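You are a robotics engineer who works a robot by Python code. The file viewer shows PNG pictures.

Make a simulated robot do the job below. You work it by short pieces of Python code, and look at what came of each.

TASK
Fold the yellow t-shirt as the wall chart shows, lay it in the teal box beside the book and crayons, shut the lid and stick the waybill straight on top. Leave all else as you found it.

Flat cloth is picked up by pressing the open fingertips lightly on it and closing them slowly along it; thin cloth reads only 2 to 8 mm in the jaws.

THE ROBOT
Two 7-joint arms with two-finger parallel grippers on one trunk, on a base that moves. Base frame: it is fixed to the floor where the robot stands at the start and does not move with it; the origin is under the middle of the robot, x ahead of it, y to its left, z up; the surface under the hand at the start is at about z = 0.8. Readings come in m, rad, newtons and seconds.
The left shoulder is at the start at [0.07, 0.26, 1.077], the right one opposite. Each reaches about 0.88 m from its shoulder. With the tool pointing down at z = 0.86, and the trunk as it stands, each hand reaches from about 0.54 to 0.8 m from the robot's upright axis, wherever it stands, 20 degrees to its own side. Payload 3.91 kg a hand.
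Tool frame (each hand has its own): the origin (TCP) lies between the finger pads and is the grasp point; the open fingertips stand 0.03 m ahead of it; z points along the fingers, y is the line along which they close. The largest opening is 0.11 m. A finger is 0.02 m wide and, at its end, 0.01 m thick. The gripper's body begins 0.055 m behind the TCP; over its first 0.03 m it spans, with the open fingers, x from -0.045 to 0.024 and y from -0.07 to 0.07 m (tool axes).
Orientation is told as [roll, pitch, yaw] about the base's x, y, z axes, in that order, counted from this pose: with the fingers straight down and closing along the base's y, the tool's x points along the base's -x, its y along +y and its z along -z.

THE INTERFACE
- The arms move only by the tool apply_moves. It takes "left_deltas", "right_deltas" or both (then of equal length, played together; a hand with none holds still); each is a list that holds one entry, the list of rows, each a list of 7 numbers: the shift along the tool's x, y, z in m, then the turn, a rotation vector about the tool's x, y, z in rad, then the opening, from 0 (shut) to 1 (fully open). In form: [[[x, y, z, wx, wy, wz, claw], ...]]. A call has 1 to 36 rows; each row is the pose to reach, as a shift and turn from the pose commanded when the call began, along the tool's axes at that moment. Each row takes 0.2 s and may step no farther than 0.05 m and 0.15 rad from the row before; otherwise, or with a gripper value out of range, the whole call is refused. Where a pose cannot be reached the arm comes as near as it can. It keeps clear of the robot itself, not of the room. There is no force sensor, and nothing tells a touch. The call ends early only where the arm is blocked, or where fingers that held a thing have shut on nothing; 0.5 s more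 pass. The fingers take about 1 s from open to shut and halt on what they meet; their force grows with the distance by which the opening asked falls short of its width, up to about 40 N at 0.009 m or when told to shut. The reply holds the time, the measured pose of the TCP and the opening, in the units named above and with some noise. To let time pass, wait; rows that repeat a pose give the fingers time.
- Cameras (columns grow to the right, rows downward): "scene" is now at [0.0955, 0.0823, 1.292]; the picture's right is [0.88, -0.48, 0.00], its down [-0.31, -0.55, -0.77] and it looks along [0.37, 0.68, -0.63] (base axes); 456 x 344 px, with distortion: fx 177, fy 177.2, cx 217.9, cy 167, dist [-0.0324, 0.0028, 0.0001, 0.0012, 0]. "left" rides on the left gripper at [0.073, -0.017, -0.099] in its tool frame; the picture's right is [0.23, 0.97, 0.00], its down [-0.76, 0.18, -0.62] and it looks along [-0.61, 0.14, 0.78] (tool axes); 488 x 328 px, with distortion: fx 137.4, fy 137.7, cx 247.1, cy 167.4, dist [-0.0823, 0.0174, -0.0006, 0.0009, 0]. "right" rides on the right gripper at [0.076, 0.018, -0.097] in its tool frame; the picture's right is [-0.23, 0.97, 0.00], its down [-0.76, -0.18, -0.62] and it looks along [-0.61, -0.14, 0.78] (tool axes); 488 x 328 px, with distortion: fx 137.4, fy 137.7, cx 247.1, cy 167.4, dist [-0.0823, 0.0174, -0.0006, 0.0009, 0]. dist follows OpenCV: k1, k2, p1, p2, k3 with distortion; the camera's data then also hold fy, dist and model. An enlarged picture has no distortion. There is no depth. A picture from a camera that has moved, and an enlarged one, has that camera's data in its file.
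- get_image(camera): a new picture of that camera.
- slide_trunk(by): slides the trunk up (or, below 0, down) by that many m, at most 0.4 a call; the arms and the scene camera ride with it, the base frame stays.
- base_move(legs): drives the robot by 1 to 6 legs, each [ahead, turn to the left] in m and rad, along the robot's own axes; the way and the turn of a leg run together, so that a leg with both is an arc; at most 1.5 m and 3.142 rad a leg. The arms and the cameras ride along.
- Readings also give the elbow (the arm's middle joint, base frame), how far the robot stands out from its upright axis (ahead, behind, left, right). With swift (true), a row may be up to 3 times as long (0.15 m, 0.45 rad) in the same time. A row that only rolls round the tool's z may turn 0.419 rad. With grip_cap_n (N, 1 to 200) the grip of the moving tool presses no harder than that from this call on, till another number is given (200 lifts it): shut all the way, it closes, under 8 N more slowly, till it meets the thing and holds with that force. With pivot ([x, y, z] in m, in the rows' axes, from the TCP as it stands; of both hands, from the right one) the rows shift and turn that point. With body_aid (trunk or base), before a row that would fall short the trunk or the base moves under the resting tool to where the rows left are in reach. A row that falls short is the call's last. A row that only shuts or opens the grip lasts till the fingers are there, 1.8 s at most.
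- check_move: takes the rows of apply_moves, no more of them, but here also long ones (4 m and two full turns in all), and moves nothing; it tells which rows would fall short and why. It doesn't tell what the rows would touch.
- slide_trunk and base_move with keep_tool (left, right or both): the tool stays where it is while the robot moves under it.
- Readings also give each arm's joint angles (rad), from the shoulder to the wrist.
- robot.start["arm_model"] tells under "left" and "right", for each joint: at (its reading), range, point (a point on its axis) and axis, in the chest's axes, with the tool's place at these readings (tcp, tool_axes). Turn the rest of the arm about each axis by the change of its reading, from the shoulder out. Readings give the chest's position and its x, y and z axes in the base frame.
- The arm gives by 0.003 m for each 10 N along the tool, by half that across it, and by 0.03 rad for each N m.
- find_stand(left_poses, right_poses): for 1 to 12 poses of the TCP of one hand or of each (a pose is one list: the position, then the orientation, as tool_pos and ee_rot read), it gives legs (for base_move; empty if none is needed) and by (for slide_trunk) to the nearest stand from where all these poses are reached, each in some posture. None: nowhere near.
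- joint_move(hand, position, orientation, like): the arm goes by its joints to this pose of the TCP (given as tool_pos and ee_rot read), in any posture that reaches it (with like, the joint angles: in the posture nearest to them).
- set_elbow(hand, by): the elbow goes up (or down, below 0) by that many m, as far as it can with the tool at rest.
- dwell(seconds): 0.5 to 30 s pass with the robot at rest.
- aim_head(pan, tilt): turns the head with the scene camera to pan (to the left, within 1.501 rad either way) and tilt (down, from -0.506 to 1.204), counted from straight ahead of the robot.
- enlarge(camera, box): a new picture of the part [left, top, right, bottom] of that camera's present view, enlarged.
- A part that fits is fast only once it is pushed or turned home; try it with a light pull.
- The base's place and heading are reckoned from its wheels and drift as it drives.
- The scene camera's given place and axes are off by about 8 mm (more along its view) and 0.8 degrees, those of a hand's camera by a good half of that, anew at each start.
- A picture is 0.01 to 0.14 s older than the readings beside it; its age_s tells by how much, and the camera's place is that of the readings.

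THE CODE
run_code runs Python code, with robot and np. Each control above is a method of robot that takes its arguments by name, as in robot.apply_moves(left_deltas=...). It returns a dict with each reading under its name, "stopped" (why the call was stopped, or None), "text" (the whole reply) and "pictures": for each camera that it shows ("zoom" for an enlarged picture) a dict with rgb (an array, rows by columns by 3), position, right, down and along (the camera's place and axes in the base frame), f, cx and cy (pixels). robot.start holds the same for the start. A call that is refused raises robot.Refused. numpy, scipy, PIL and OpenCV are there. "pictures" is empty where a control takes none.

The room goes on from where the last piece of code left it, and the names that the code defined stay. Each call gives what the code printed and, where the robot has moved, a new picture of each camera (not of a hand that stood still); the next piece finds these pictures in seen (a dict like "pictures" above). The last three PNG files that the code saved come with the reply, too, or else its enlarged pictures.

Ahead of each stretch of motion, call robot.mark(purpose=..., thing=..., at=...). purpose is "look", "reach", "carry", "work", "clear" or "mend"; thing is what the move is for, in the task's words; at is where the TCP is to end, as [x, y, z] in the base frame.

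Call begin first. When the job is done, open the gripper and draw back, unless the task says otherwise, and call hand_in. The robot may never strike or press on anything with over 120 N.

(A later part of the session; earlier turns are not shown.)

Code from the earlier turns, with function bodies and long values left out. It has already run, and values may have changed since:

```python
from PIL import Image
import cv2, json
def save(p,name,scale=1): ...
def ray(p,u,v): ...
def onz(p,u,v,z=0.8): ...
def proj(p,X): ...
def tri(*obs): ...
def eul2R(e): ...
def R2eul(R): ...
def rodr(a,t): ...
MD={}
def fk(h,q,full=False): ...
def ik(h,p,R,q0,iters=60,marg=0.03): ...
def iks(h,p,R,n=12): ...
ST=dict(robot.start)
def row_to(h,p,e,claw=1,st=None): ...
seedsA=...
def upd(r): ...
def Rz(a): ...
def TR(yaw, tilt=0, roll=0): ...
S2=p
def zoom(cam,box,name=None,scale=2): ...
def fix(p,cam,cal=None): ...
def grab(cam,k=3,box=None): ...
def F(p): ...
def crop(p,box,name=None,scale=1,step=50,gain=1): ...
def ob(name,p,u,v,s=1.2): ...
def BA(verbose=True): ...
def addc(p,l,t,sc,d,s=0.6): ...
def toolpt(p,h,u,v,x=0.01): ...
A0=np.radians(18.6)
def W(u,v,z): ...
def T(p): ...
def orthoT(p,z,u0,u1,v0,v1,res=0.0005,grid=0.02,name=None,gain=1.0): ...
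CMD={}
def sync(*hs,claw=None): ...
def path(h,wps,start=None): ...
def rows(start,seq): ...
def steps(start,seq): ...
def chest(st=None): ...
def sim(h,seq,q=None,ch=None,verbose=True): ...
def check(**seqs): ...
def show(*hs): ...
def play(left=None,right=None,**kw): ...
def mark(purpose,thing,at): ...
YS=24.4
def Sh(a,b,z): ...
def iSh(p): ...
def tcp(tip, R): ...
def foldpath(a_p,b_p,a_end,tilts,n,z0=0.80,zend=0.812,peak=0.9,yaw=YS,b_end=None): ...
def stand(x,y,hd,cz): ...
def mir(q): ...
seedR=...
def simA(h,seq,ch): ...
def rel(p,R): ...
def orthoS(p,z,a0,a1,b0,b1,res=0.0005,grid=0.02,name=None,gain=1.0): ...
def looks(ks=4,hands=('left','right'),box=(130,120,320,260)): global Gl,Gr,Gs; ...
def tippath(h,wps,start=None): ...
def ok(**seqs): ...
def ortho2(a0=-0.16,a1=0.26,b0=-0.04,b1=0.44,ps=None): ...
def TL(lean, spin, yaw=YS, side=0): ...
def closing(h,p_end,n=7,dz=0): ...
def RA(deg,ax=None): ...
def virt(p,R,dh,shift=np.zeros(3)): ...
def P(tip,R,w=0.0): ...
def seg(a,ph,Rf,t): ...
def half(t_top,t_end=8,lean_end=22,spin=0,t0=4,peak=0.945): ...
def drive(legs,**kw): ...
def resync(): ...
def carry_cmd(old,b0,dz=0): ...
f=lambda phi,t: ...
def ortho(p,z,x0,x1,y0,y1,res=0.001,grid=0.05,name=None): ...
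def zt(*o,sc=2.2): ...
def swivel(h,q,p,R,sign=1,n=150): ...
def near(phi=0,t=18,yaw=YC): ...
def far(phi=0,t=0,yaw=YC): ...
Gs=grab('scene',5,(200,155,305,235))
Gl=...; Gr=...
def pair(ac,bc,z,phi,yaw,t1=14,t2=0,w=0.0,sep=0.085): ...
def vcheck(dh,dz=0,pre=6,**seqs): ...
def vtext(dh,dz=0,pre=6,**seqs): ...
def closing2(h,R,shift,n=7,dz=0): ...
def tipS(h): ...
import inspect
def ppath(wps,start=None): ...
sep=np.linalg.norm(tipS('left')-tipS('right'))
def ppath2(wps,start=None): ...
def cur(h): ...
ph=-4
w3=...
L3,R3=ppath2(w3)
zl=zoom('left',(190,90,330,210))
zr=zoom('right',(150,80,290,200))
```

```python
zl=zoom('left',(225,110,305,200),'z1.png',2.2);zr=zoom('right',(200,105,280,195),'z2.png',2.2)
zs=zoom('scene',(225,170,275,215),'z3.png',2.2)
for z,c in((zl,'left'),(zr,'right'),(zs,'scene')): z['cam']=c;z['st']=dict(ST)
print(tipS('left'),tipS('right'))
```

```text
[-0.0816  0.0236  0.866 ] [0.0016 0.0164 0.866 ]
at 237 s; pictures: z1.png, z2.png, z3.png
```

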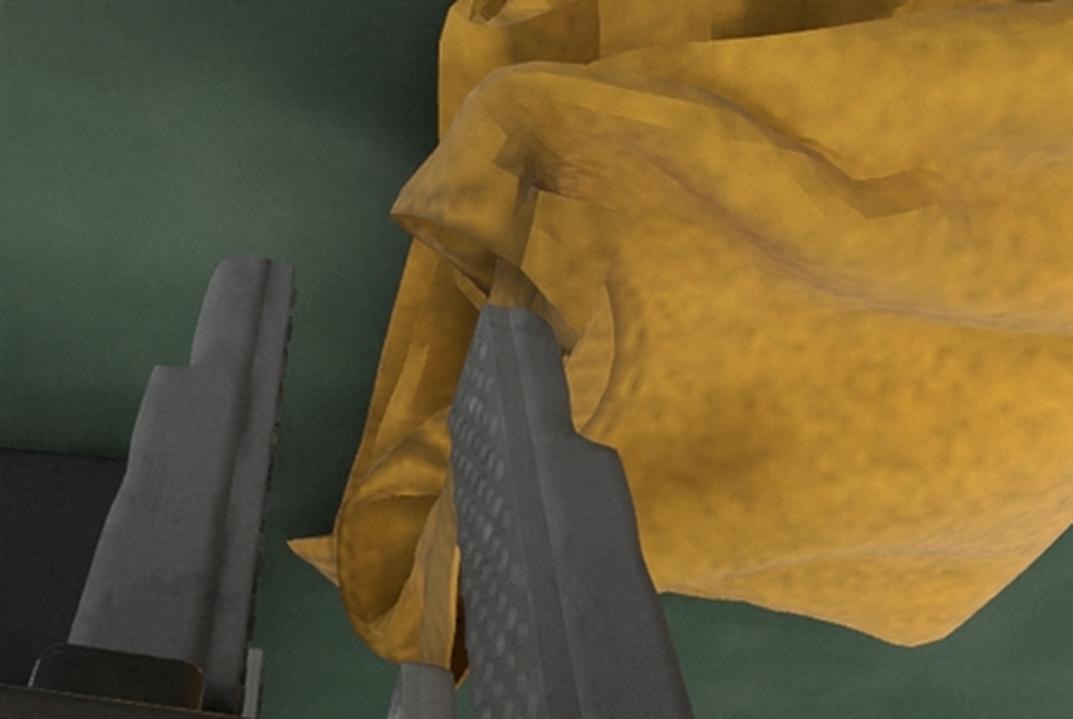

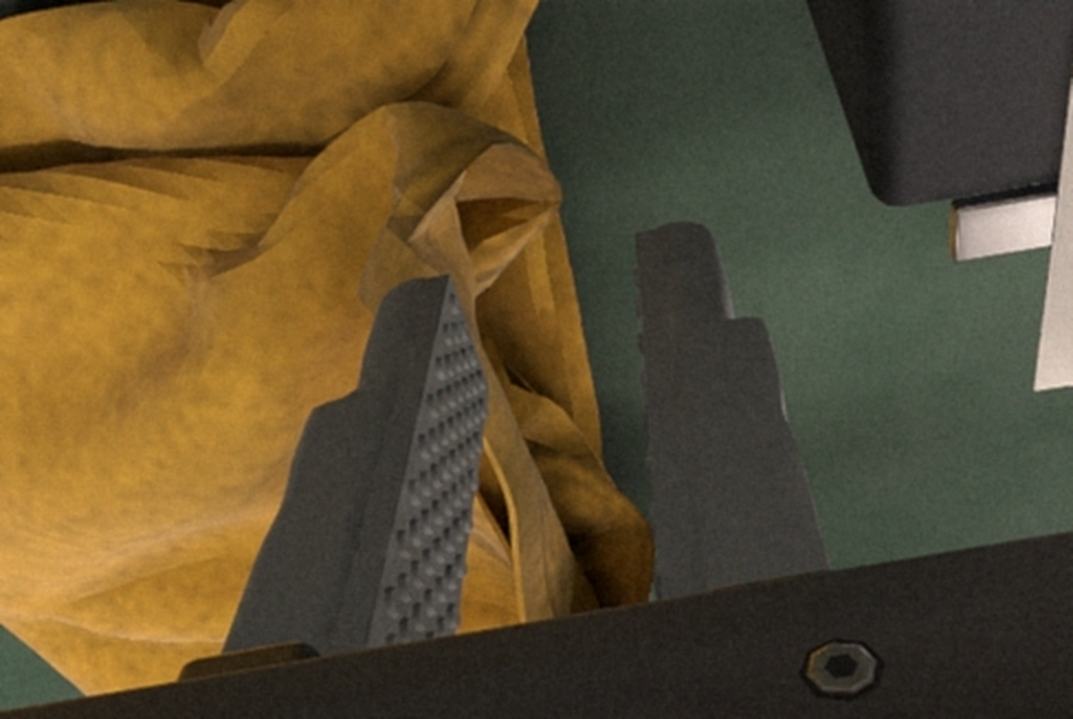

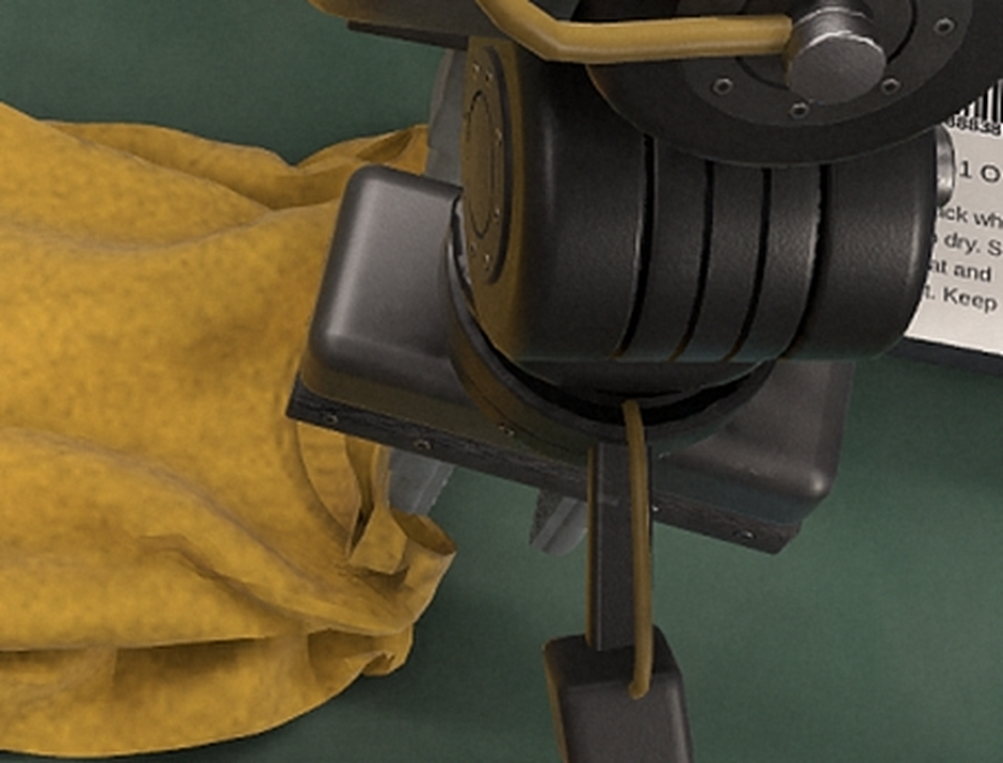

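```python
print('near tip',zt((zl,565,353),(zs,347,560)))
print('near loop',zt((zl,392,212),(zs,456,548)))
print('near tip2',zt((zl,537,190),(zs,355,570)))
print('near x',zt((zl,497,257),(zs,391,510)))
print('far tip',zt((zr,410,240),(zl,457,690)))
print('far loop',zt((zr,560,205),(zl,340,520)))
print('front neck',zt((zl,612,330),(zs,312,490)))
print('bump',zt((zl,940,175),(zs,145,541)))
```

```text
near tip (array([-0.1055,  0.0493,  0.8844]), array([0.0095, 0.0095]))
near loop (array([-0.0882,  0.0244,  0.8397]), array([0.0005, 0.0005]))
near tip2 (array([-0.0924,  0.0481,  0.8349]), array([0.003, 0.003]))
near x (array([-0.0795,  0.0413,  0.8386]), array([0.0001, 0.0001]))
far tip (array([0.0157, 0.0386, 0.8565]), array([0.0035, 0.0035]))
far loop (array([-0.0019,  0.018 ,  0.8266]), array([0.0014, 0.0014]))
front neck (array([-0.0785,  0.0604,  0.8513]), array([0.0036, 0.0036]))
bump (array([-0.0975,  0.104 ,  0.8435]), array([0.0012, 0.0012]))
at 237 s; pictures: none, as the robot has not moved
```

```python
print(ST['stands out'],ST['trunk travel left (down, up)'],ST['left_elbow'],ST['right_elbow'])
print(MD['left']['rng'],MD['right']['rng'])
print(seedsA if 'seedsA' in globals() else None, seedR)
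p=robot.get_image(camera='scene')['pictures']['scene'];p['cam']='scene';p['st']=dict(ST)
G=grab('scene',3,(0,0,200,260));save(G,'z1.png',1.3)
```

```text
[0.6, 0.28, 0.33, 0.41] [-0.877, 0.063] [0.385, 0.337, 1.235] [0.644, -0.009, 1.283]
[[-1.1519  2.9671]
 [-0.2     2.5656]
 [-2.5656  2.5656]
 [ 0.0349  2.5133]
 [-1.4661  1.4661]
 [-2.0071  2.0071]
 [-3.002   3.002 ]] [[-1.1519  2.9671]
 [-0.2     2.5656]
 [-2.5656  2.5656]
 [ 0.0349  2.5133]
 [-1.4661  1.4661]
 [-2.0071  2.0071]
 [-3.002   3.002 ]]
[array([ 0.5,  0.2,  0. ,  1.2,  0. , -1.7,  0. ]), array([ 0.6,  0.6, -0.7,  1.4, -0.5, -1.3,  0.5]), array([ 0.6,  0.8,  0.3,  1.2,  0. , -1.5,  0. ]), array([ 0.9,  0.1, -0.8,  1.2, -0.9, -1.2,  0.9])] [array([ 0.5,  0.2,  0. ,  1.2,  0. , -1.7,  0. ]), array([ 0.6,  0.6,  0.7,  1.4,  0.5, -1.3, -0.5]), array([ 0.6,  0.6, -0.7,  1.4, -0.5, -1.3,  0.5])]
at 237 s; pictures: z1.png
```

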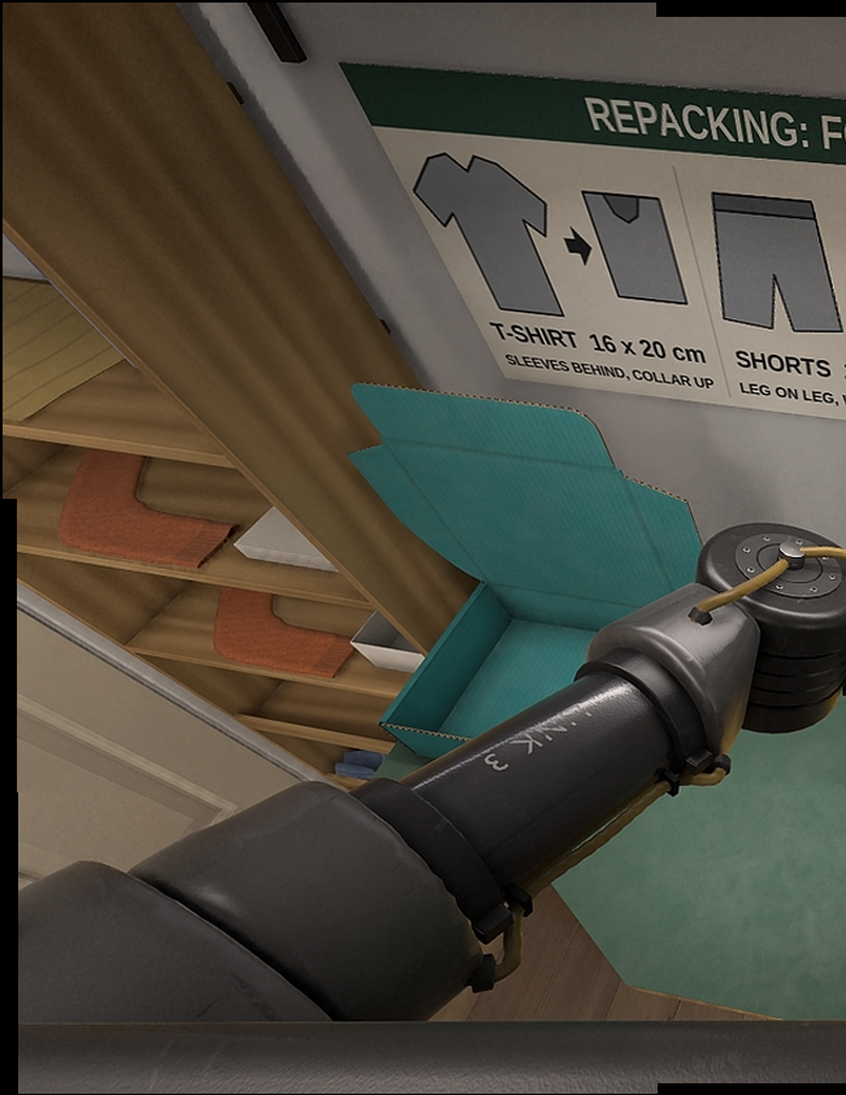

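```python
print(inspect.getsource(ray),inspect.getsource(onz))
def hitT(p,px,py,axis,val,sc=1.0):
    q=F(p);d=ray(q,(px+.5)/sc-.5,(py+.5)/sc-.5)
    if isinstance(d,tuple): d=d[1]
    o=T(q['position']);d=T(d);t=(val-o[axis])/d[axis];return np.round(o+t*d,3)
for px in [(420,380),(300,190),(185,10)]: print('back edge',hitT(G,*px,0,0.93,1.3))
vv=hitT(G,300,190,0,0.93,1.3)[1]
for px in [(5,222),(200,420),(420,645)]: print('front edge',hitT(G,*px,1,vv,1.3))
```

```text
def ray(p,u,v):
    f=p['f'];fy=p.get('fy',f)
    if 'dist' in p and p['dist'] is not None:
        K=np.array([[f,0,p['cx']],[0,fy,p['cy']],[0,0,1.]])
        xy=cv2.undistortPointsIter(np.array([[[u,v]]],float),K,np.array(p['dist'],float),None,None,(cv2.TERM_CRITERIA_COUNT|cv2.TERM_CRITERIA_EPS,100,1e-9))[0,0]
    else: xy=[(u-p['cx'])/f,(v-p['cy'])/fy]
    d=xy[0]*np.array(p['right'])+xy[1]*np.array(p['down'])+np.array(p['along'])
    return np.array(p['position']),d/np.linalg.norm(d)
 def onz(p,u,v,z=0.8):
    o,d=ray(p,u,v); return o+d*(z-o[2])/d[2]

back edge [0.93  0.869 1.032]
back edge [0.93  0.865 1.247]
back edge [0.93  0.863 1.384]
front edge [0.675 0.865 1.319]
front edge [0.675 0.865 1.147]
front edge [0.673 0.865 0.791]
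at 237 s; pictures: none, as the robot has not moved
```

```python
YT=np.degrees(A0)
def base_now():
    b=ST['robot x, y, heading'];t=T([b[0],b[1],0]);return np.array([t[0],t[1],np.degrees(b[2])-YT])
def vmap(stand,pose,dz=0):
    b=ST['robot x, y, heading'];Rr=Rz(b[2]-np.radians(stand[2]+YT))
    p=np.r_[b[:2],0]+Rr@(pose[0]-W(stand[0],stand[1],dz));return (p,Rr@pose[1])+tuple(pose[2:])
def pairT(u,v,z,psi,phi=0,t1=7,t2=7,w=0.0,sp=0.12,sl=0,sr=0):
    "table frame: centre of the tips, psi = direction from left tip to right tip (table deg); phi<0 leans toward the robot's side of the pair"
    yaw=psi+YT;d=Rz(np.radians(yaw))[:,0]*sp/2;c=W(u,v,z)
    Rn=near(phi,t1,yaw)@Rz(-np.radians(sl));Rf=far(phi,t2,yaw)@Rz(-np.radians(sr))
    return (c-d-0.03*Rn[:,2],Rn,w/0.11),(c+d-0.03*Rf[:,2],Rf,w/0.11)
def pairB(x,y,z,psi,**k):
    "in the robot's own frame"
    b=base_now();h=np.radians(b[2]);return pairT(b[0]+x*np.cos(h)-y*np.sin(h),b[1]+x*np.sin(h)+y*np.cos(h),z,psi+b[2],**k)
def chk(pairs,full=False):
    t=robot.check_move(left_deltas=[rows(CMD['left'],[p[0] for p in pairs])],right_deltas=[rows(CMD['right'],[p[1] for p in pairs])])['text']
    if full: return t
    return 'ok' if 'every' in t else ('L' if 'left hand' in t else '')+('R' if 'right hand' in t else '')+('x' if 'other arm' in t else '')
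print(base_now(),T(Sh(-.04,.175,.81)))
pre=[pairB(.45,-.10,.93,-25,sp=.10),pairB(.45,-.05,.97,-55,sp=.13),pairB(.46,0,.98,-90,sp=.14),pairB(.47,0,.97,-115,sp=.13)]
print(chk(pre,True))
pk=T(Sh(-.04,.175,.81))
for S in [(.12,.36),(.12,.42),(.15,.48),(.18,.54)]:
    d=np.degrees(np.arctan2(pk[1]-S[1],pk[0]-S[0]));print(S,'dir',round(d),'dist',np.hypot(pk[1]-S[1],pk[0]-S[0]).round(3))
    for dh in (-20,-10,0,10):
        st=(S[0],S[1],d+dh);out=[]
        for z,phi in ((.86,-10),(.803,-10),(.95,-10),(1.08,-20)):
            pr=pairT(pk[0],pk[1],z,-180,phi);out.append(tuple(vmap(st,p) for p in pr))
        print('   ',round(d+dh),[chk(pre+out[:k]) for k in (1,2,3,4)])
```

```text
[ 0.1154  0.0233 12.0532] [0.5648 0.1424 0.81  ]
every row is in reach
(0.12, 0.36) dir -26 dist 0.495
    -46 ['ok', 'R', 'R', 'R']
    -36 ['ok', 'ok', 'ok', 'ok']
    -26 ['ok', 'ok', 'ok', 'R']
    -16 ['ok', 'ok', 'R', 'R']
(0.12, 0.42) dir -32 dist 0.524
    -52 ['ok', 'R', 'R', 'R']
    -42 ['ok', 'ok', 'ok', 'ok']
    -32 ['ok', 'ok', 'ok', 'ok']
    -22 ['ok', 'Lx', 'L', 'LR']
(0.15, 0.48) dir -39 dist 0.535
    -59 ['ok', 'R', 'R', 'R']
    -49 ['ok', 'ok', 'ok', 'ok']
    -39 ['ok', 'ok', 'ok', 'ok']
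    -29 ['ok', 'L', 'L', 'L']
(0.18, 0.54) dir -46 dist 0.553
    -66 ['ok', 'R', 'R', 'R']
    -56 ['ok', 'ok', 'ok', 'ok']
    -46 ['ok', 'ok', 'ok', 'ok']
    -36 ['ok', 'L', 'L', 'L']
at 237 s; pictures: scene
```

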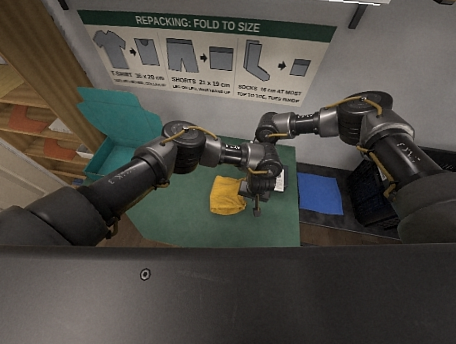

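```python
pre2=pre[:3]
def place_seq(vc=.645): return [pairT(.66,vc,1.085,-90,-28),pairT(.715,vc,.97,-90,-35),pairT(.64,vc,.905,-90,-30),pairT(.57,vc,.83,-90,-20),pairT(.57,vc,.83,-90,0)]
for S in [(.12,.42),(.15,.48),(.18,.54),(.22,.60)]:
    print(S)
    for hd in (-5,5,10,15,20,25,30):
        st=(S[0],S[1],hd);out=[tuple(vmap(st,p) for p in pr) for pr in place_seq()]
        print('   ',hd,[chk(pre2+out[:k]) for k in (1,2,3,4,5)])
```

```text
(0.12, 0.42)
    -5 ['R', 'R', 'R', 'R', 'R']
    5 ['ok', 'ok', 'ok', 'ok', 'ok']
    10 ['ok', 'ok', 'ok', 'ok', 'ok']
    15 ['ok', 'ok', 'ok', 'ok', 'ok']
    20 ['ok', 'ok', 'ok', 'ok', 'ok']
    25 ['ok', 'ok', 'ok', 'ok', 'ok']
    30 ['ok', 'ok', 'ok', 'ok', 'ok']
(0.15, 0.48)
    -5 ['ok', 'ok', 'ok', 'ok', 'ok']
    5 ['ok', 'ok', 'ok', 'ok', 'ok']
    10 ['ok', 'ok', 'ok', 'ok', 'ok']
    15 ['ok', 'ok', 'ok', 'ok', 'ok']
    20 ['ok', 'ok', 'ok', 'ok', 'ok']
    25 ['ok', 'ok', 'ok', 'ok', 'ok']
    30 ['ok', 'ok', 'ok', 'ok', 'ok']
(0.18, 0.54)
    -5 ['ok', 'ok', 'ok', 'ok', 'ok']
    5 ['ok', 'ok', 'ok', 'ok', 'ok']
    10 ['ok', 'ok', 'ok', 'ok', 'ok']
    15 ['ok', 'ok', 'ok', 'ok', 'ok']
    20 ['ok', 'ok', 'ok', 'ok', 'ok']
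    25 ['ok', 'ok', 'ok', 'ok', 'ok']
    30 ['ok', 'ok', 'ok', 'ok', 'ok']
(0.22, 0.6)
    -5 ['ok', 'ok', 'ok', 'ok', 'ok']
    5 ['ok', 'ok', 'ok', 'ok', 'ok']
    10 ['ok', 'ok', 'ok', 'ok', 'ok']
    15 ['ok', 'ok', 'ok', 'ok', 'ok']
    20 ['R', 'R', 'R', 'R', 'R']
    25 ['R', 'R', 'R', 'R', 'R']
    30 ['R', 'R', 'R', 'R', 'R']
at 237 s; pictures: scene
```

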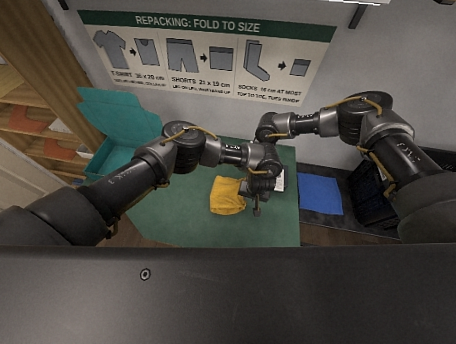

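```python
def pp(prs,ns,start=None):
    "path through pair poses (fingertips follow the curve)"
    out=[]
    for i,h in enumerate(('left','right')):
        out.append(tippath(h,[(p[i][0]+0.03*p[i][1][:,2],p[i][1],p[i][2]*0.11,n) for p,n in zip(prs,ns)],start=start and start[i]))
    return out
c=(T(CMD['left'][0]+0.03*CMD['left'][1][:,2])+T(CMD['right'][0]+0.03*CMD['right'][1][:,2]))/2;print(c)
b=base_now()
prs=[pairT(c[0]-.003,c[1]+.025,.925,b[2]-25,sp=.105,w=.03),pairB(.455,-.04,.975,-55,sp=.135,w=.036),pairB(.46,0,.99,-90,sp=.16,w=.045)]
L,R_=pp(prs,[4,5,6])
print(steps(CMD['left'],L),steps(CMD['right'],R_))
if ok(left=L,right=R_):
    mark('clear','yellow t-shirt',L[-1][0])
    play(left=L,right=R_)
    looks(box=(150,130,300,250))
    Image.fromarray(np.hstack([orthoS(p,0.815,-.16,.10,-.04,.24,res=0.0006) for p in(Gs,Gl,Gr)])).save('z3.png')
    print(ST['stands out'],T(ST['left_elbow']),T(ST['right_elbow']))
```

```text
[ 0.5805 -0.0118  0.866 ]
(np.float64(0.025832211953434138), 0.1206755847011942) (np.float64(0.016847200762308476), 0.11410278736998965)
left uvz [0.548  0.2016 1.0199] err [0.3 0.4 0.1] rot [  0.   -7.1 -59.6] open 0.0447 q [1.614, 0.269, -1.963, 1.869, -1.07, -0.07, 1.567]
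right uvz [0.5827 0.0378 1.0196] err [ 0.   0.3 -0.2] rot [  0.   -7.  120.4] open 0.0447 q [1.504, 0.297, -1.789, 1.848, -1.236, -0.124, 1.532]
t 240.4 chest [0.1014, 0.0593, 1.3683] base [0.1019, 0.0589, 0.535]
[0.52, 0.28, 0.4, 0.4] [0.4788 0.4413 1.373 ] [ 0.6151 -0.2197  1.337 ]
at 240 s; pictures: scene, right, left, z1.png, z2.png, z3.png
```

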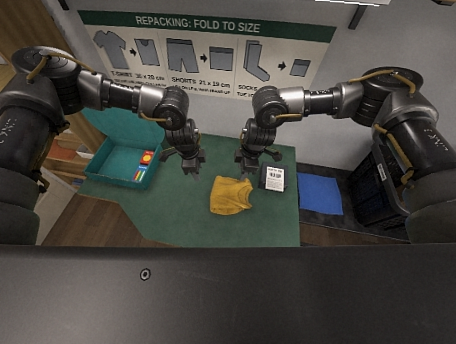

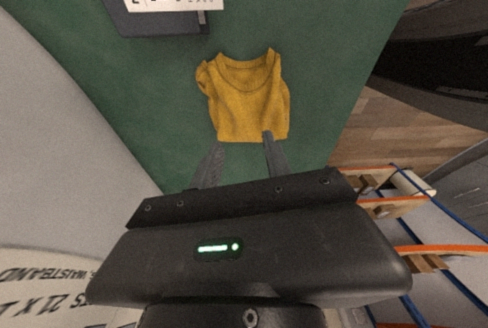

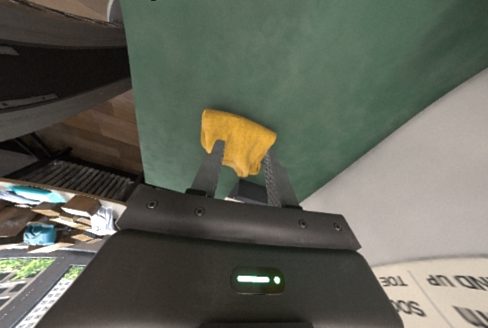

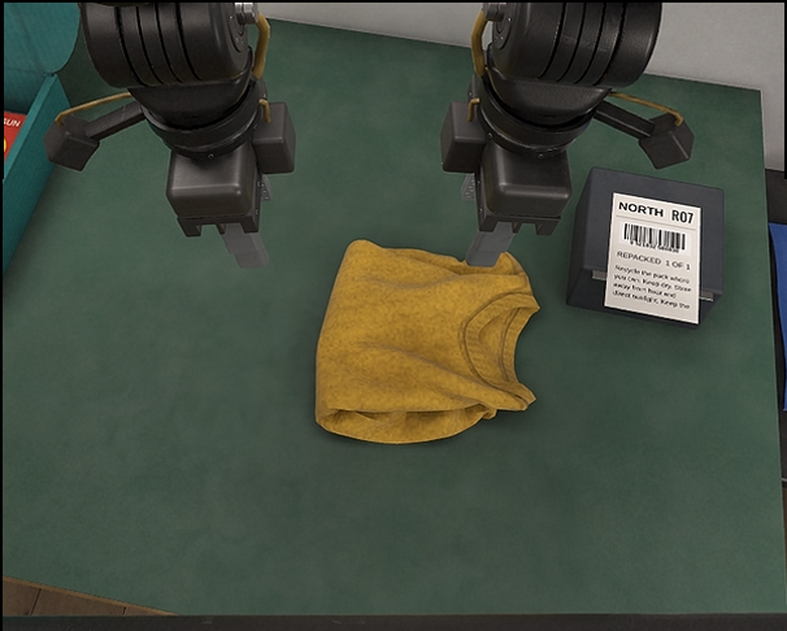

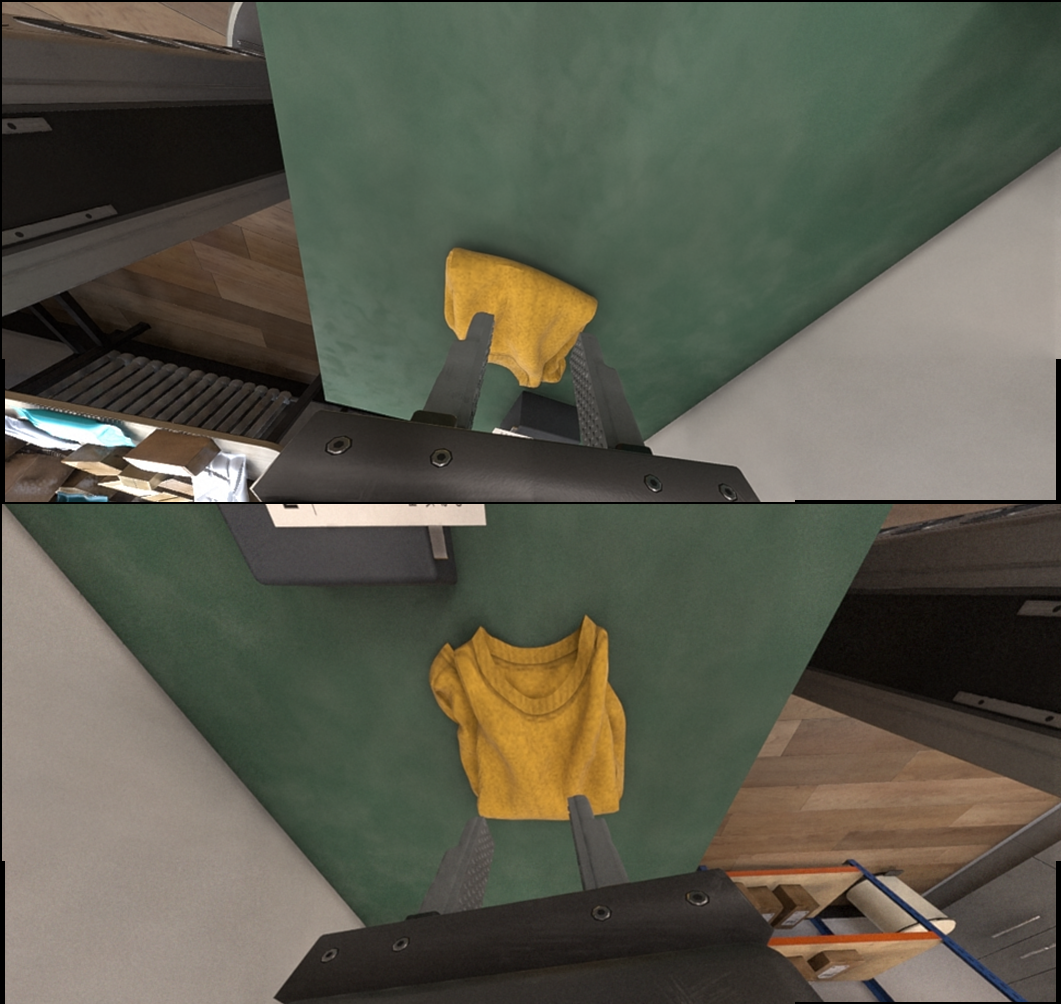

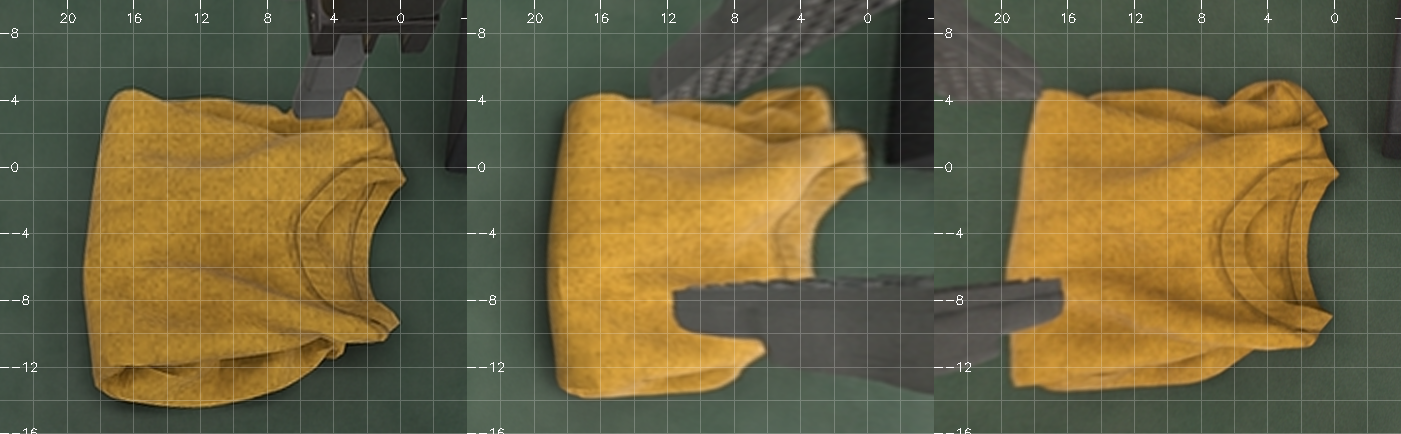

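```python
Gs0,Gl0,Gr0=Gs,Gl,Gr
pl=grab('left',2);pr_=grab('right',2)
Image.fromarray(np.vstack([pl['rgb'][:690,:1050],pr_['rgb'][:690,:1050]])).save('z1.png')
p=robot.get_image(camera='scene')['pictures']['scene'];p['cam']='scene';p['st']=dict(ST)
G=grab('scene',3,(280,40,456,260));save(G,'z2.png',1.3)
```

```text
at 240 s; pictures: z1.png, z2.png
```

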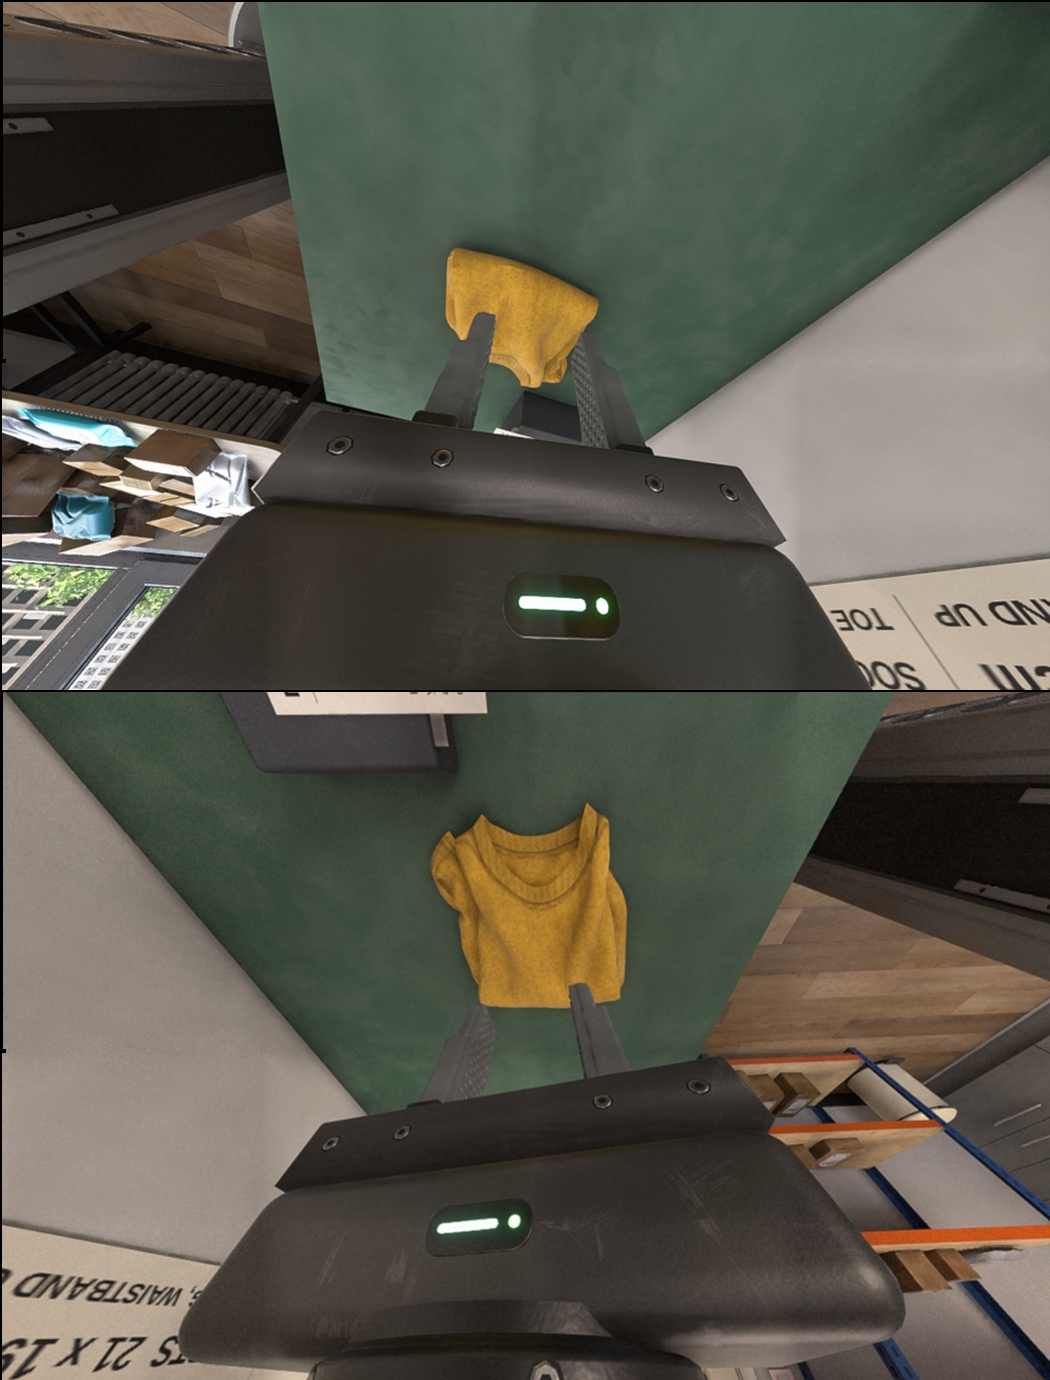

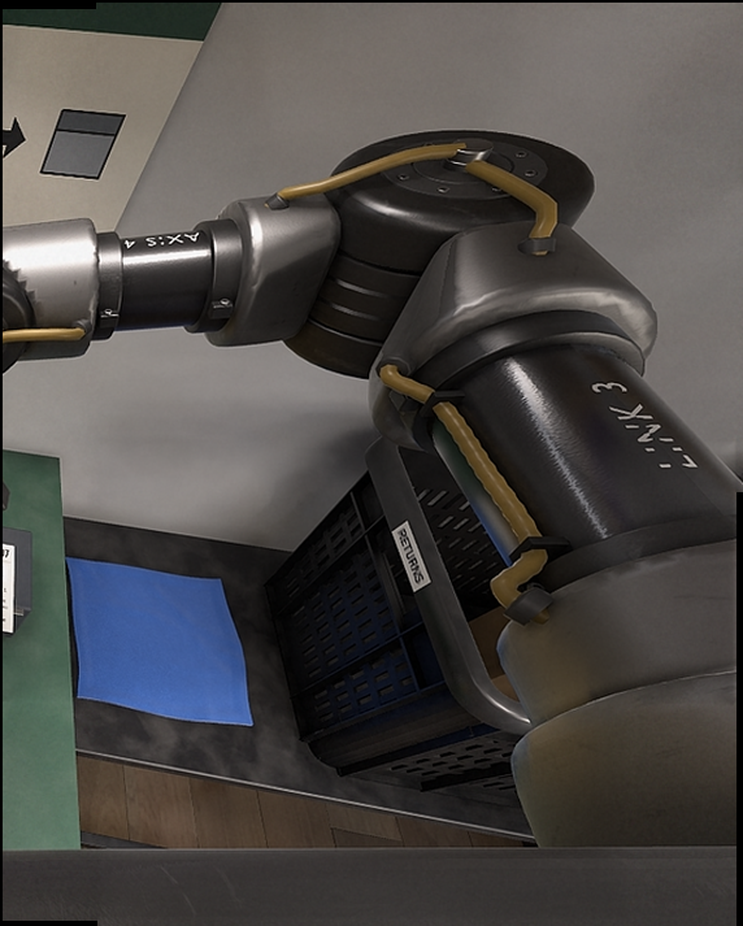

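```python
print('conveyor foot',hitT(pl,148,327,2,0.0),hitT(pl,110,347,2,0.0),'rollers at z .6',hitT(pl,200,365,2,0.6),hitT(pl,200,365,2,0.0))
print('rack foot',hitT(pr_,848,1048-690,2,0.0),hitT(pr_,705,1055-690,2,0.0))
for z in (.6,.7,.8): print('crate',z,hitT(G,335,775,2,z,1.3),hitT(G,268,590,2,z,1.3),'side table edge',hitT(G,80,750,2,z,1.3))
def az(p,x,y):
    o,d=ray(F(p),x,y);return T(o)[:2],T(d)[:2]/np.linalg.norm(T(d)[:2])
b=base_now();Rb=Rz(-np.radians(b[2]))[:2,:2]
for nm,p,pts in(('L',pl,[(130,45),(130,108),(130,205),(130,262)]),('R',pr_,[(1000,725-690),(1000,785-690),(1000,930-690),(1000,975-690)])):
    for x,y in pts:
        o,d=az(p,x,y);o=Rb@(o-b[:2]);d=Rb@d
        print(nm,[ (xx,round(o[1]+(xx-o[0])/d[0]*d[1],3)) for xx in (0.05,0,-0.05,-.1,-.15,-.2)])
```

```text
conveyor foot [-0.997 -1.334  0.   ] [-1.267 -1.613  0.   ] rollers at z .6 [-0.114 -0.564  0.6  ] [-0.855 -1.568  0.   ]
rack foot [-1.223  1.089  0.   ] [-0.396  1.106  0.   ]
crate 0.6 [ 0.617 -0.662  0.6  ] [ 0.899 -0.628  0.6  ] side table edge [ 0.582 -0.327  0.6  ]
crate 0.7 [ 0.576 -0.588  0.7  ] [ 0.829 -0.557  0.7  ] side table edge [ 0.545 -0.287  0.7  ]
crate 0.8 [ 0.536 -0.514  0.8  ] [ 0.76  -0.486  0.8  ] side table edge [ 0.508 -0.248  0.8  ]
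L [(0.05, np.float64(0.121)), (0, np.float64(0.115)), (-0.05, np.float64(0.108)), (-0.1, np.float64(0.101)), (-0.15, np.float64(0.095)), (-0.2, np.float64(0.088))]
L [(0.05, np.float64(0.078)), (0, np.float64(0.066)), (-0.05, np.float64(0.053)), (-0.1, np.float64(0.041)), (-0.15, np.float64(0.029)), (-0.2, np.float64(0.017))]
L [(0.05, np.float64(0.006)), (0, np.float64(-0.015)), (-0.05, np.float64(-0.036)), (-0.1, np.float64(-0.057)), (-0.15, np.float64(-0.079)), (-0.2, np.float64(-0.1))]
L [(0.05, np.float64(-0.038)), (0, np.float64(-0.065)), (-0.05, np.float64(-0.092)), (-0.1, np.float64(-0.119)), (-0.15, np.float64(-0.146)), (-0.2, np.float64(-0.173))]
R [(0.05, np.float64(-0.109)), (0, np.float64(-0.101)), (-0.05, np.float64(-0.093)), (-0.1, np.float64(-0.086)), (-0.15, np.float64(-0.078)), (-0.2, np.float64(-0.07))]
R [(0.05, np.float64(-0.073)), (0, np.float64(-0.061)), (-0.05, np.float64(-0.048)), (-0.1, np.float64(-0.036)), (-0.15, np.float64(-0.024)), (-0.2, np.float64(-0.011))]
R [(0.05, np.float64(0.021)), (0, np.float64(0.046)), (-0.05, np.float64(0.07)), (-0.1, np.float64(0.095)), (-0.15, np.float64(0.119)), (-0.2, np.float64(0.144))]
R [(0.05, np.float64(0.053)), (0, np.float64(0.081)), (-0.05, np.float64(0.11)), (-0.1, np.float64(0.139)), (-0.15, np.float64(0.167)), (-0.2, np.float64(0.196))]
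at 240 s; pictures: none, as the robot has not moved
```

```python
G=grab('scene',2,(0,0,456,110));save(G,'z1.png',1.2)
print(G['rgb'].shape,T(G['position']))
s0=robot.start['pictures']['scene'];s0['cam']='scene'
Image.fromarray(cv2.resize(s0['rgb'],None,fx=2.4,fy=2.4,interpolation=cv2.INTER_CUBIC)).save('z2.png')
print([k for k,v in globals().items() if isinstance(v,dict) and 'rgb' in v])
```

```text
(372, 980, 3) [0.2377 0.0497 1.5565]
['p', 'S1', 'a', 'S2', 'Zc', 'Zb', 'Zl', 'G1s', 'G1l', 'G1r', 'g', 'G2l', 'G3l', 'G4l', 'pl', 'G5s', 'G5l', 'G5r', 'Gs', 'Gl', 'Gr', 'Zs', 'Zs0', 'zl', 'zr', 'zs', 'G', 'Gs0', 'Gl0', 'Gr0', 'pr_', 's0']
at 240 s; pictures: z1.png, z2.png
```

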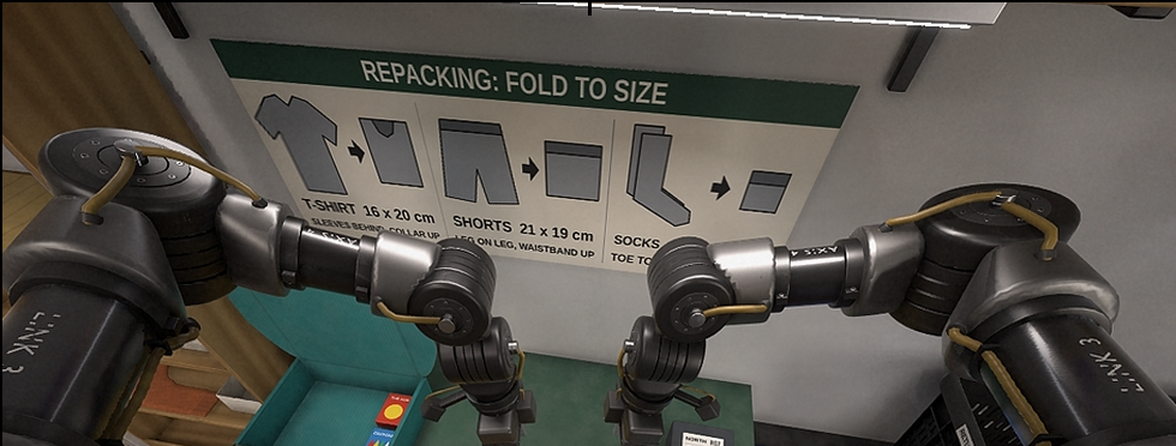

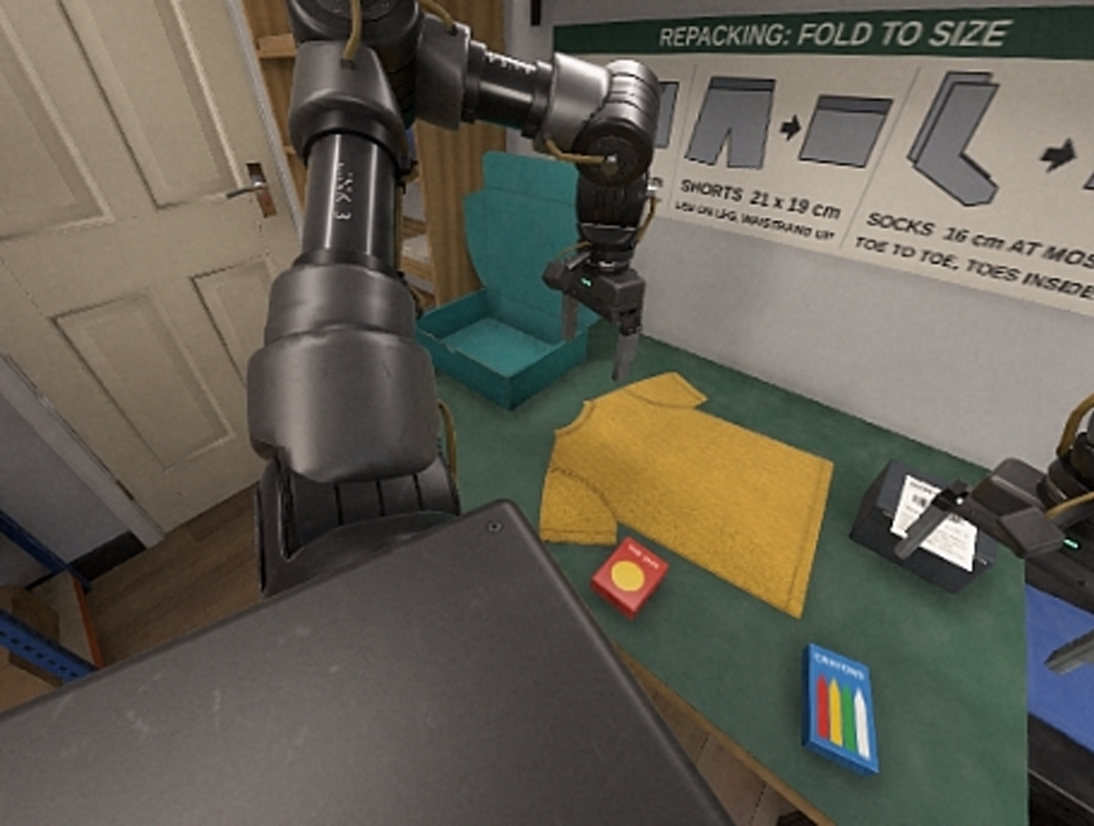

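```python
for n in ('S1','S2','G1s','G5s','a','g'):
    q=globals()[n];print(n,q['rgb'].shape,np.round(T(q['position']),3),np.round(T(q['along']),2))
print('bracket',hitT(G,897,90,0,.93,1.2),hitT(G,925,28,0,.93,1.2),hitT(G,180,38,0,.93,1.2),'chart top',hitT(G,858,86,0,.93,1.2),hitT(G,210,40,0,.93,1.2))
for u in (.93,.85,.8,.75,.7): print(u,'strip',hitT(G,970,27,0,u,1.2),hitT(G,600,6,0,u,1.2),'white corner',hitT(G,992,25,0,u,1.2),hitT(G,1005,4,0,u,1.2))
ims=[cv2.resize(globals()[n]['rgb'],(800,int(800*globals()[n]['rgb'].shape[0]/globals()[n]['rgb'].shape[1])))[:300] for n in('S1','S2')]
Image.fromarray(np.vstack(ims)).save('z1.png')
z=zoom('scene',(330,0,456,60),'z2.png',2)
```

```text
S1 (344, 456, 3) [ 0.118 -0.072  1.286] [ 0.57 -0.46 -0.68]
S2 (344, 456, 3) [0.134 0.029 1.59 ] [ 0.73  0.38 -0.56]
G1s (932, 1015, 3) [0.134 0.029 1.59 ] [ 0.73  0.38 -0.56]
G5s (1087, 1334, 3) [0.239 0.058 1.559] [ 0.55  0.18 -0.81]
a (502, 680, 3) [0.443 0.277 0.942] [ 0.76  0.05 -0.64]
g (483, 664, 3) [0.504 0.499 0.925] [ 0.71  0.14 -0.69]
bracket [ 0.93  -0.216  1.352] [ 0.93  -0.211  1.408] [0.93  0.782 1.353] chart top [ 0.93  -0.17   1.354] [0.93  0.731 1.353]
0.93 strip [ 0.93  -0.255  1.411] [0.93  0.155 1.412] white corner [ 0.93  -0.275  1.414] [ 0.93  -0.275  1.43 ]
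0.85 strip [ 0.85  -0.22   1.428] [0.85  0.143 1.429] white corner [ 0.85  -0.238  1.431] [ 0.85  -0.238  1.445]
0.8 strip [ 0.8   -0.198  1.439] [0.8   0.136 1.439] white corner [ 0.8   -0.215  1.441] [ 0.8   -0.214  1.454]
0.75 strip [ 0.75  -0.176  1.45 ] [0.75  0.128 1.45 ] white corner [ 0.75  -0.191  1.452] [ 0.75  -0.191  1.464]
0.7 strip [ 0.7   -0.155  1.46 ] [0.7   0.121 1.461] white corner [ 0.7   -0.168  1.462] [ 0.7   -0.168  1.473]
at 240 s; pictures: z1.png, z2.png
```

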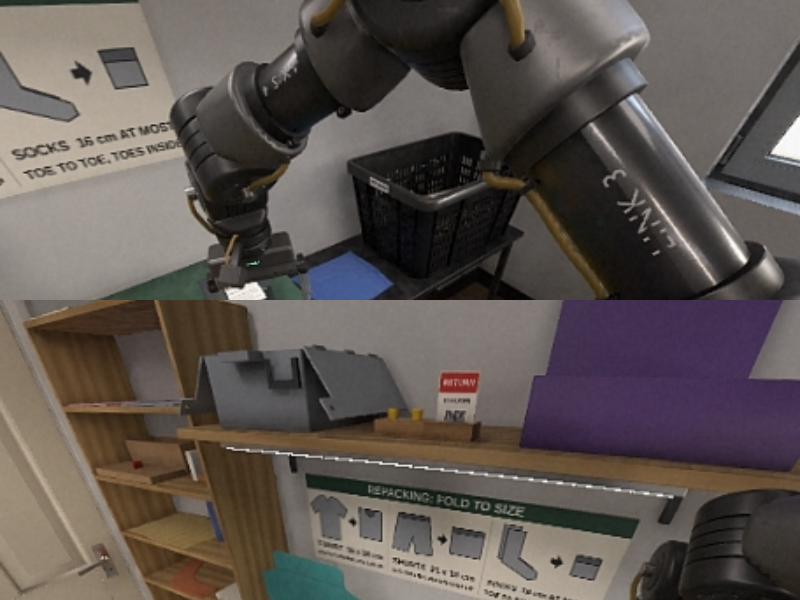

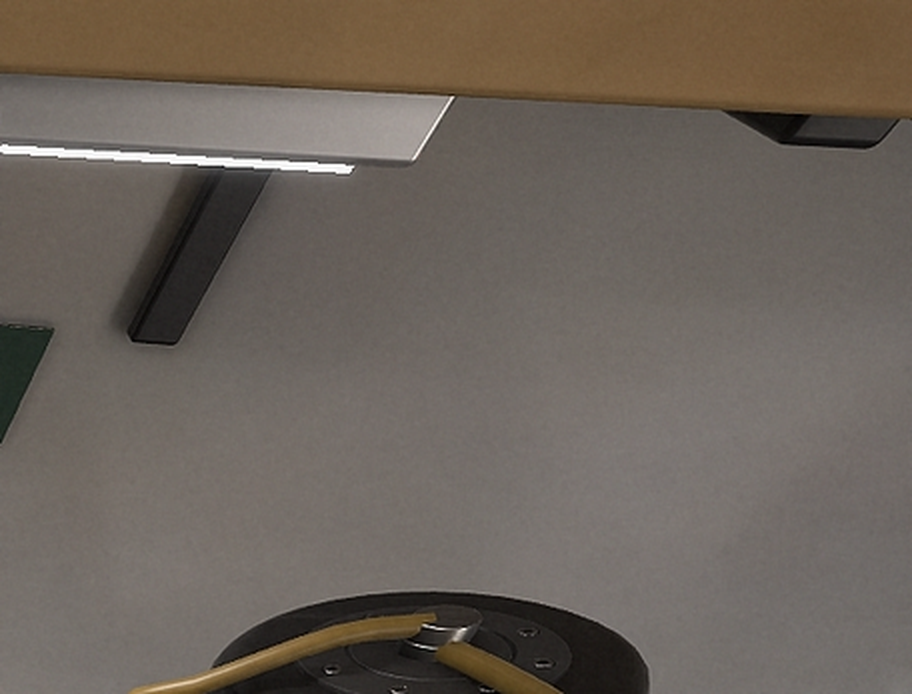

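```python
z['cam']='scene';z['st']=dict(ST)
e=hitT(z,830,147,1,-.213,2);print('bracket end',e)
for u in (.60,.62,.64,.66,.68,.7): print(u,'shelf lower edge',hitT(z,600,103,0,u,2),'S2 edge',end=' ');S2['cam']='scene';print(hitT(S2,400,153,0,u,800/456),hitT(S2,180,138,0,u,800/456))
X,e=tri((F(z),(352+.5)/2-.5,(168+.5)/2-.5),(F(S2),675*456/800,197*456/800));print('strip end',T(X),e)
```

```text
bracket end [ 0.628 -0.213  1.484]
0.6 shelf lower edge [ 0.6   -0.149  1.494] S2 edge [0.6   0.241 1.502] [0.6   0.791 1.499]
0.62 shelf lower edge [ 0.62  -0.159  1.49 ] S2 edge [0.62  0.25  1.499] [0.62  0.823 1.495]
0.64 shelf lower edge [ 0.64  -0.17   1.486] S2 edge [0.64  0.258 1.495] [0.64  0.855 1.491]
0.66 shelf lower edge [ 0.66  -0.181  1.483] S2 edge [0.66  0.267 1.491] [0.66  0.887 1.487]
0.68 shelf lower edge [ 0.68  -0.192  1.479] S2 edge [0.68  0.276 1.487] [0.68  0.919 1.483]
0.7 shelf lower edge [ 0.7   -0.202  1.475] S2 edge [0.7   0.285 1.484] [0.7   0.951 1.48 ]
strip end [ 0.6517 -0.1333  1.4713] [0.00015309425426515577, 0.00015309425426508348]
at 240 s; pictures: none, as the robot has not moved
```

```python
for h,px in(('left',(128,150)),('right',(1003,198))):
    o,d=ray(F(G),px[0]/1.2,px[1]/1.2);q=np.array(ST[h+'_joint angles']);c,Rc=chest();_,_,P_,A_=fk(h,q,True)
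    e=c+Rc@P_[3];ax=Rc@A_[3]
    t=np.linalg.lstsq(np.c_[d,-ax],e-o,rcond=None)[0];print(h,'elbow pt',T(e).round(3),'told',T(ST[h+'_elbow']).round(3),'axis',T(ax).round(2),'connector',T(o+t[0]*d).round(3),t[1].round(3))
    print(np.round([T(c+Rc@x) for x in P_],3))
```

```text
left elbow pt [0.479 0.441 1.373] told [0.479 0.441 1.373] axis [-0.14  0.35 -0.93] connector [0.488 0.421 1.42 ] -0.052
[[0.145 0.222 1.368]
 [0.13  0.293 1.368]
 [0.23  0.345 1.373]
 [0.479 0.441 1.373]
 [0.546 0.234 1.285]
 [0.543 0.224 1.208]
 [0.544 0.217 1.154]]
right elbow pt [ 0.615 -0.22   1.337] told [ 0.615 -0.22   1.337] axis [0.08 0.23 0.97] connector [ 0.618 -0.211  1.384] 0.048
[[ 0.222 -0.146  1.368]
 [ 0.237 -0.216  1.368]
 [ 0.35  -0.227  1.361]
 [ 0.615 -0.22   1.337]
 [ 0.599  0.007  1.284]
 [ 0.587  0.015  1.208]
 [ 0.586  0.022  1.154]]
at 240 s; pictures: none, as the robot has not moved
```

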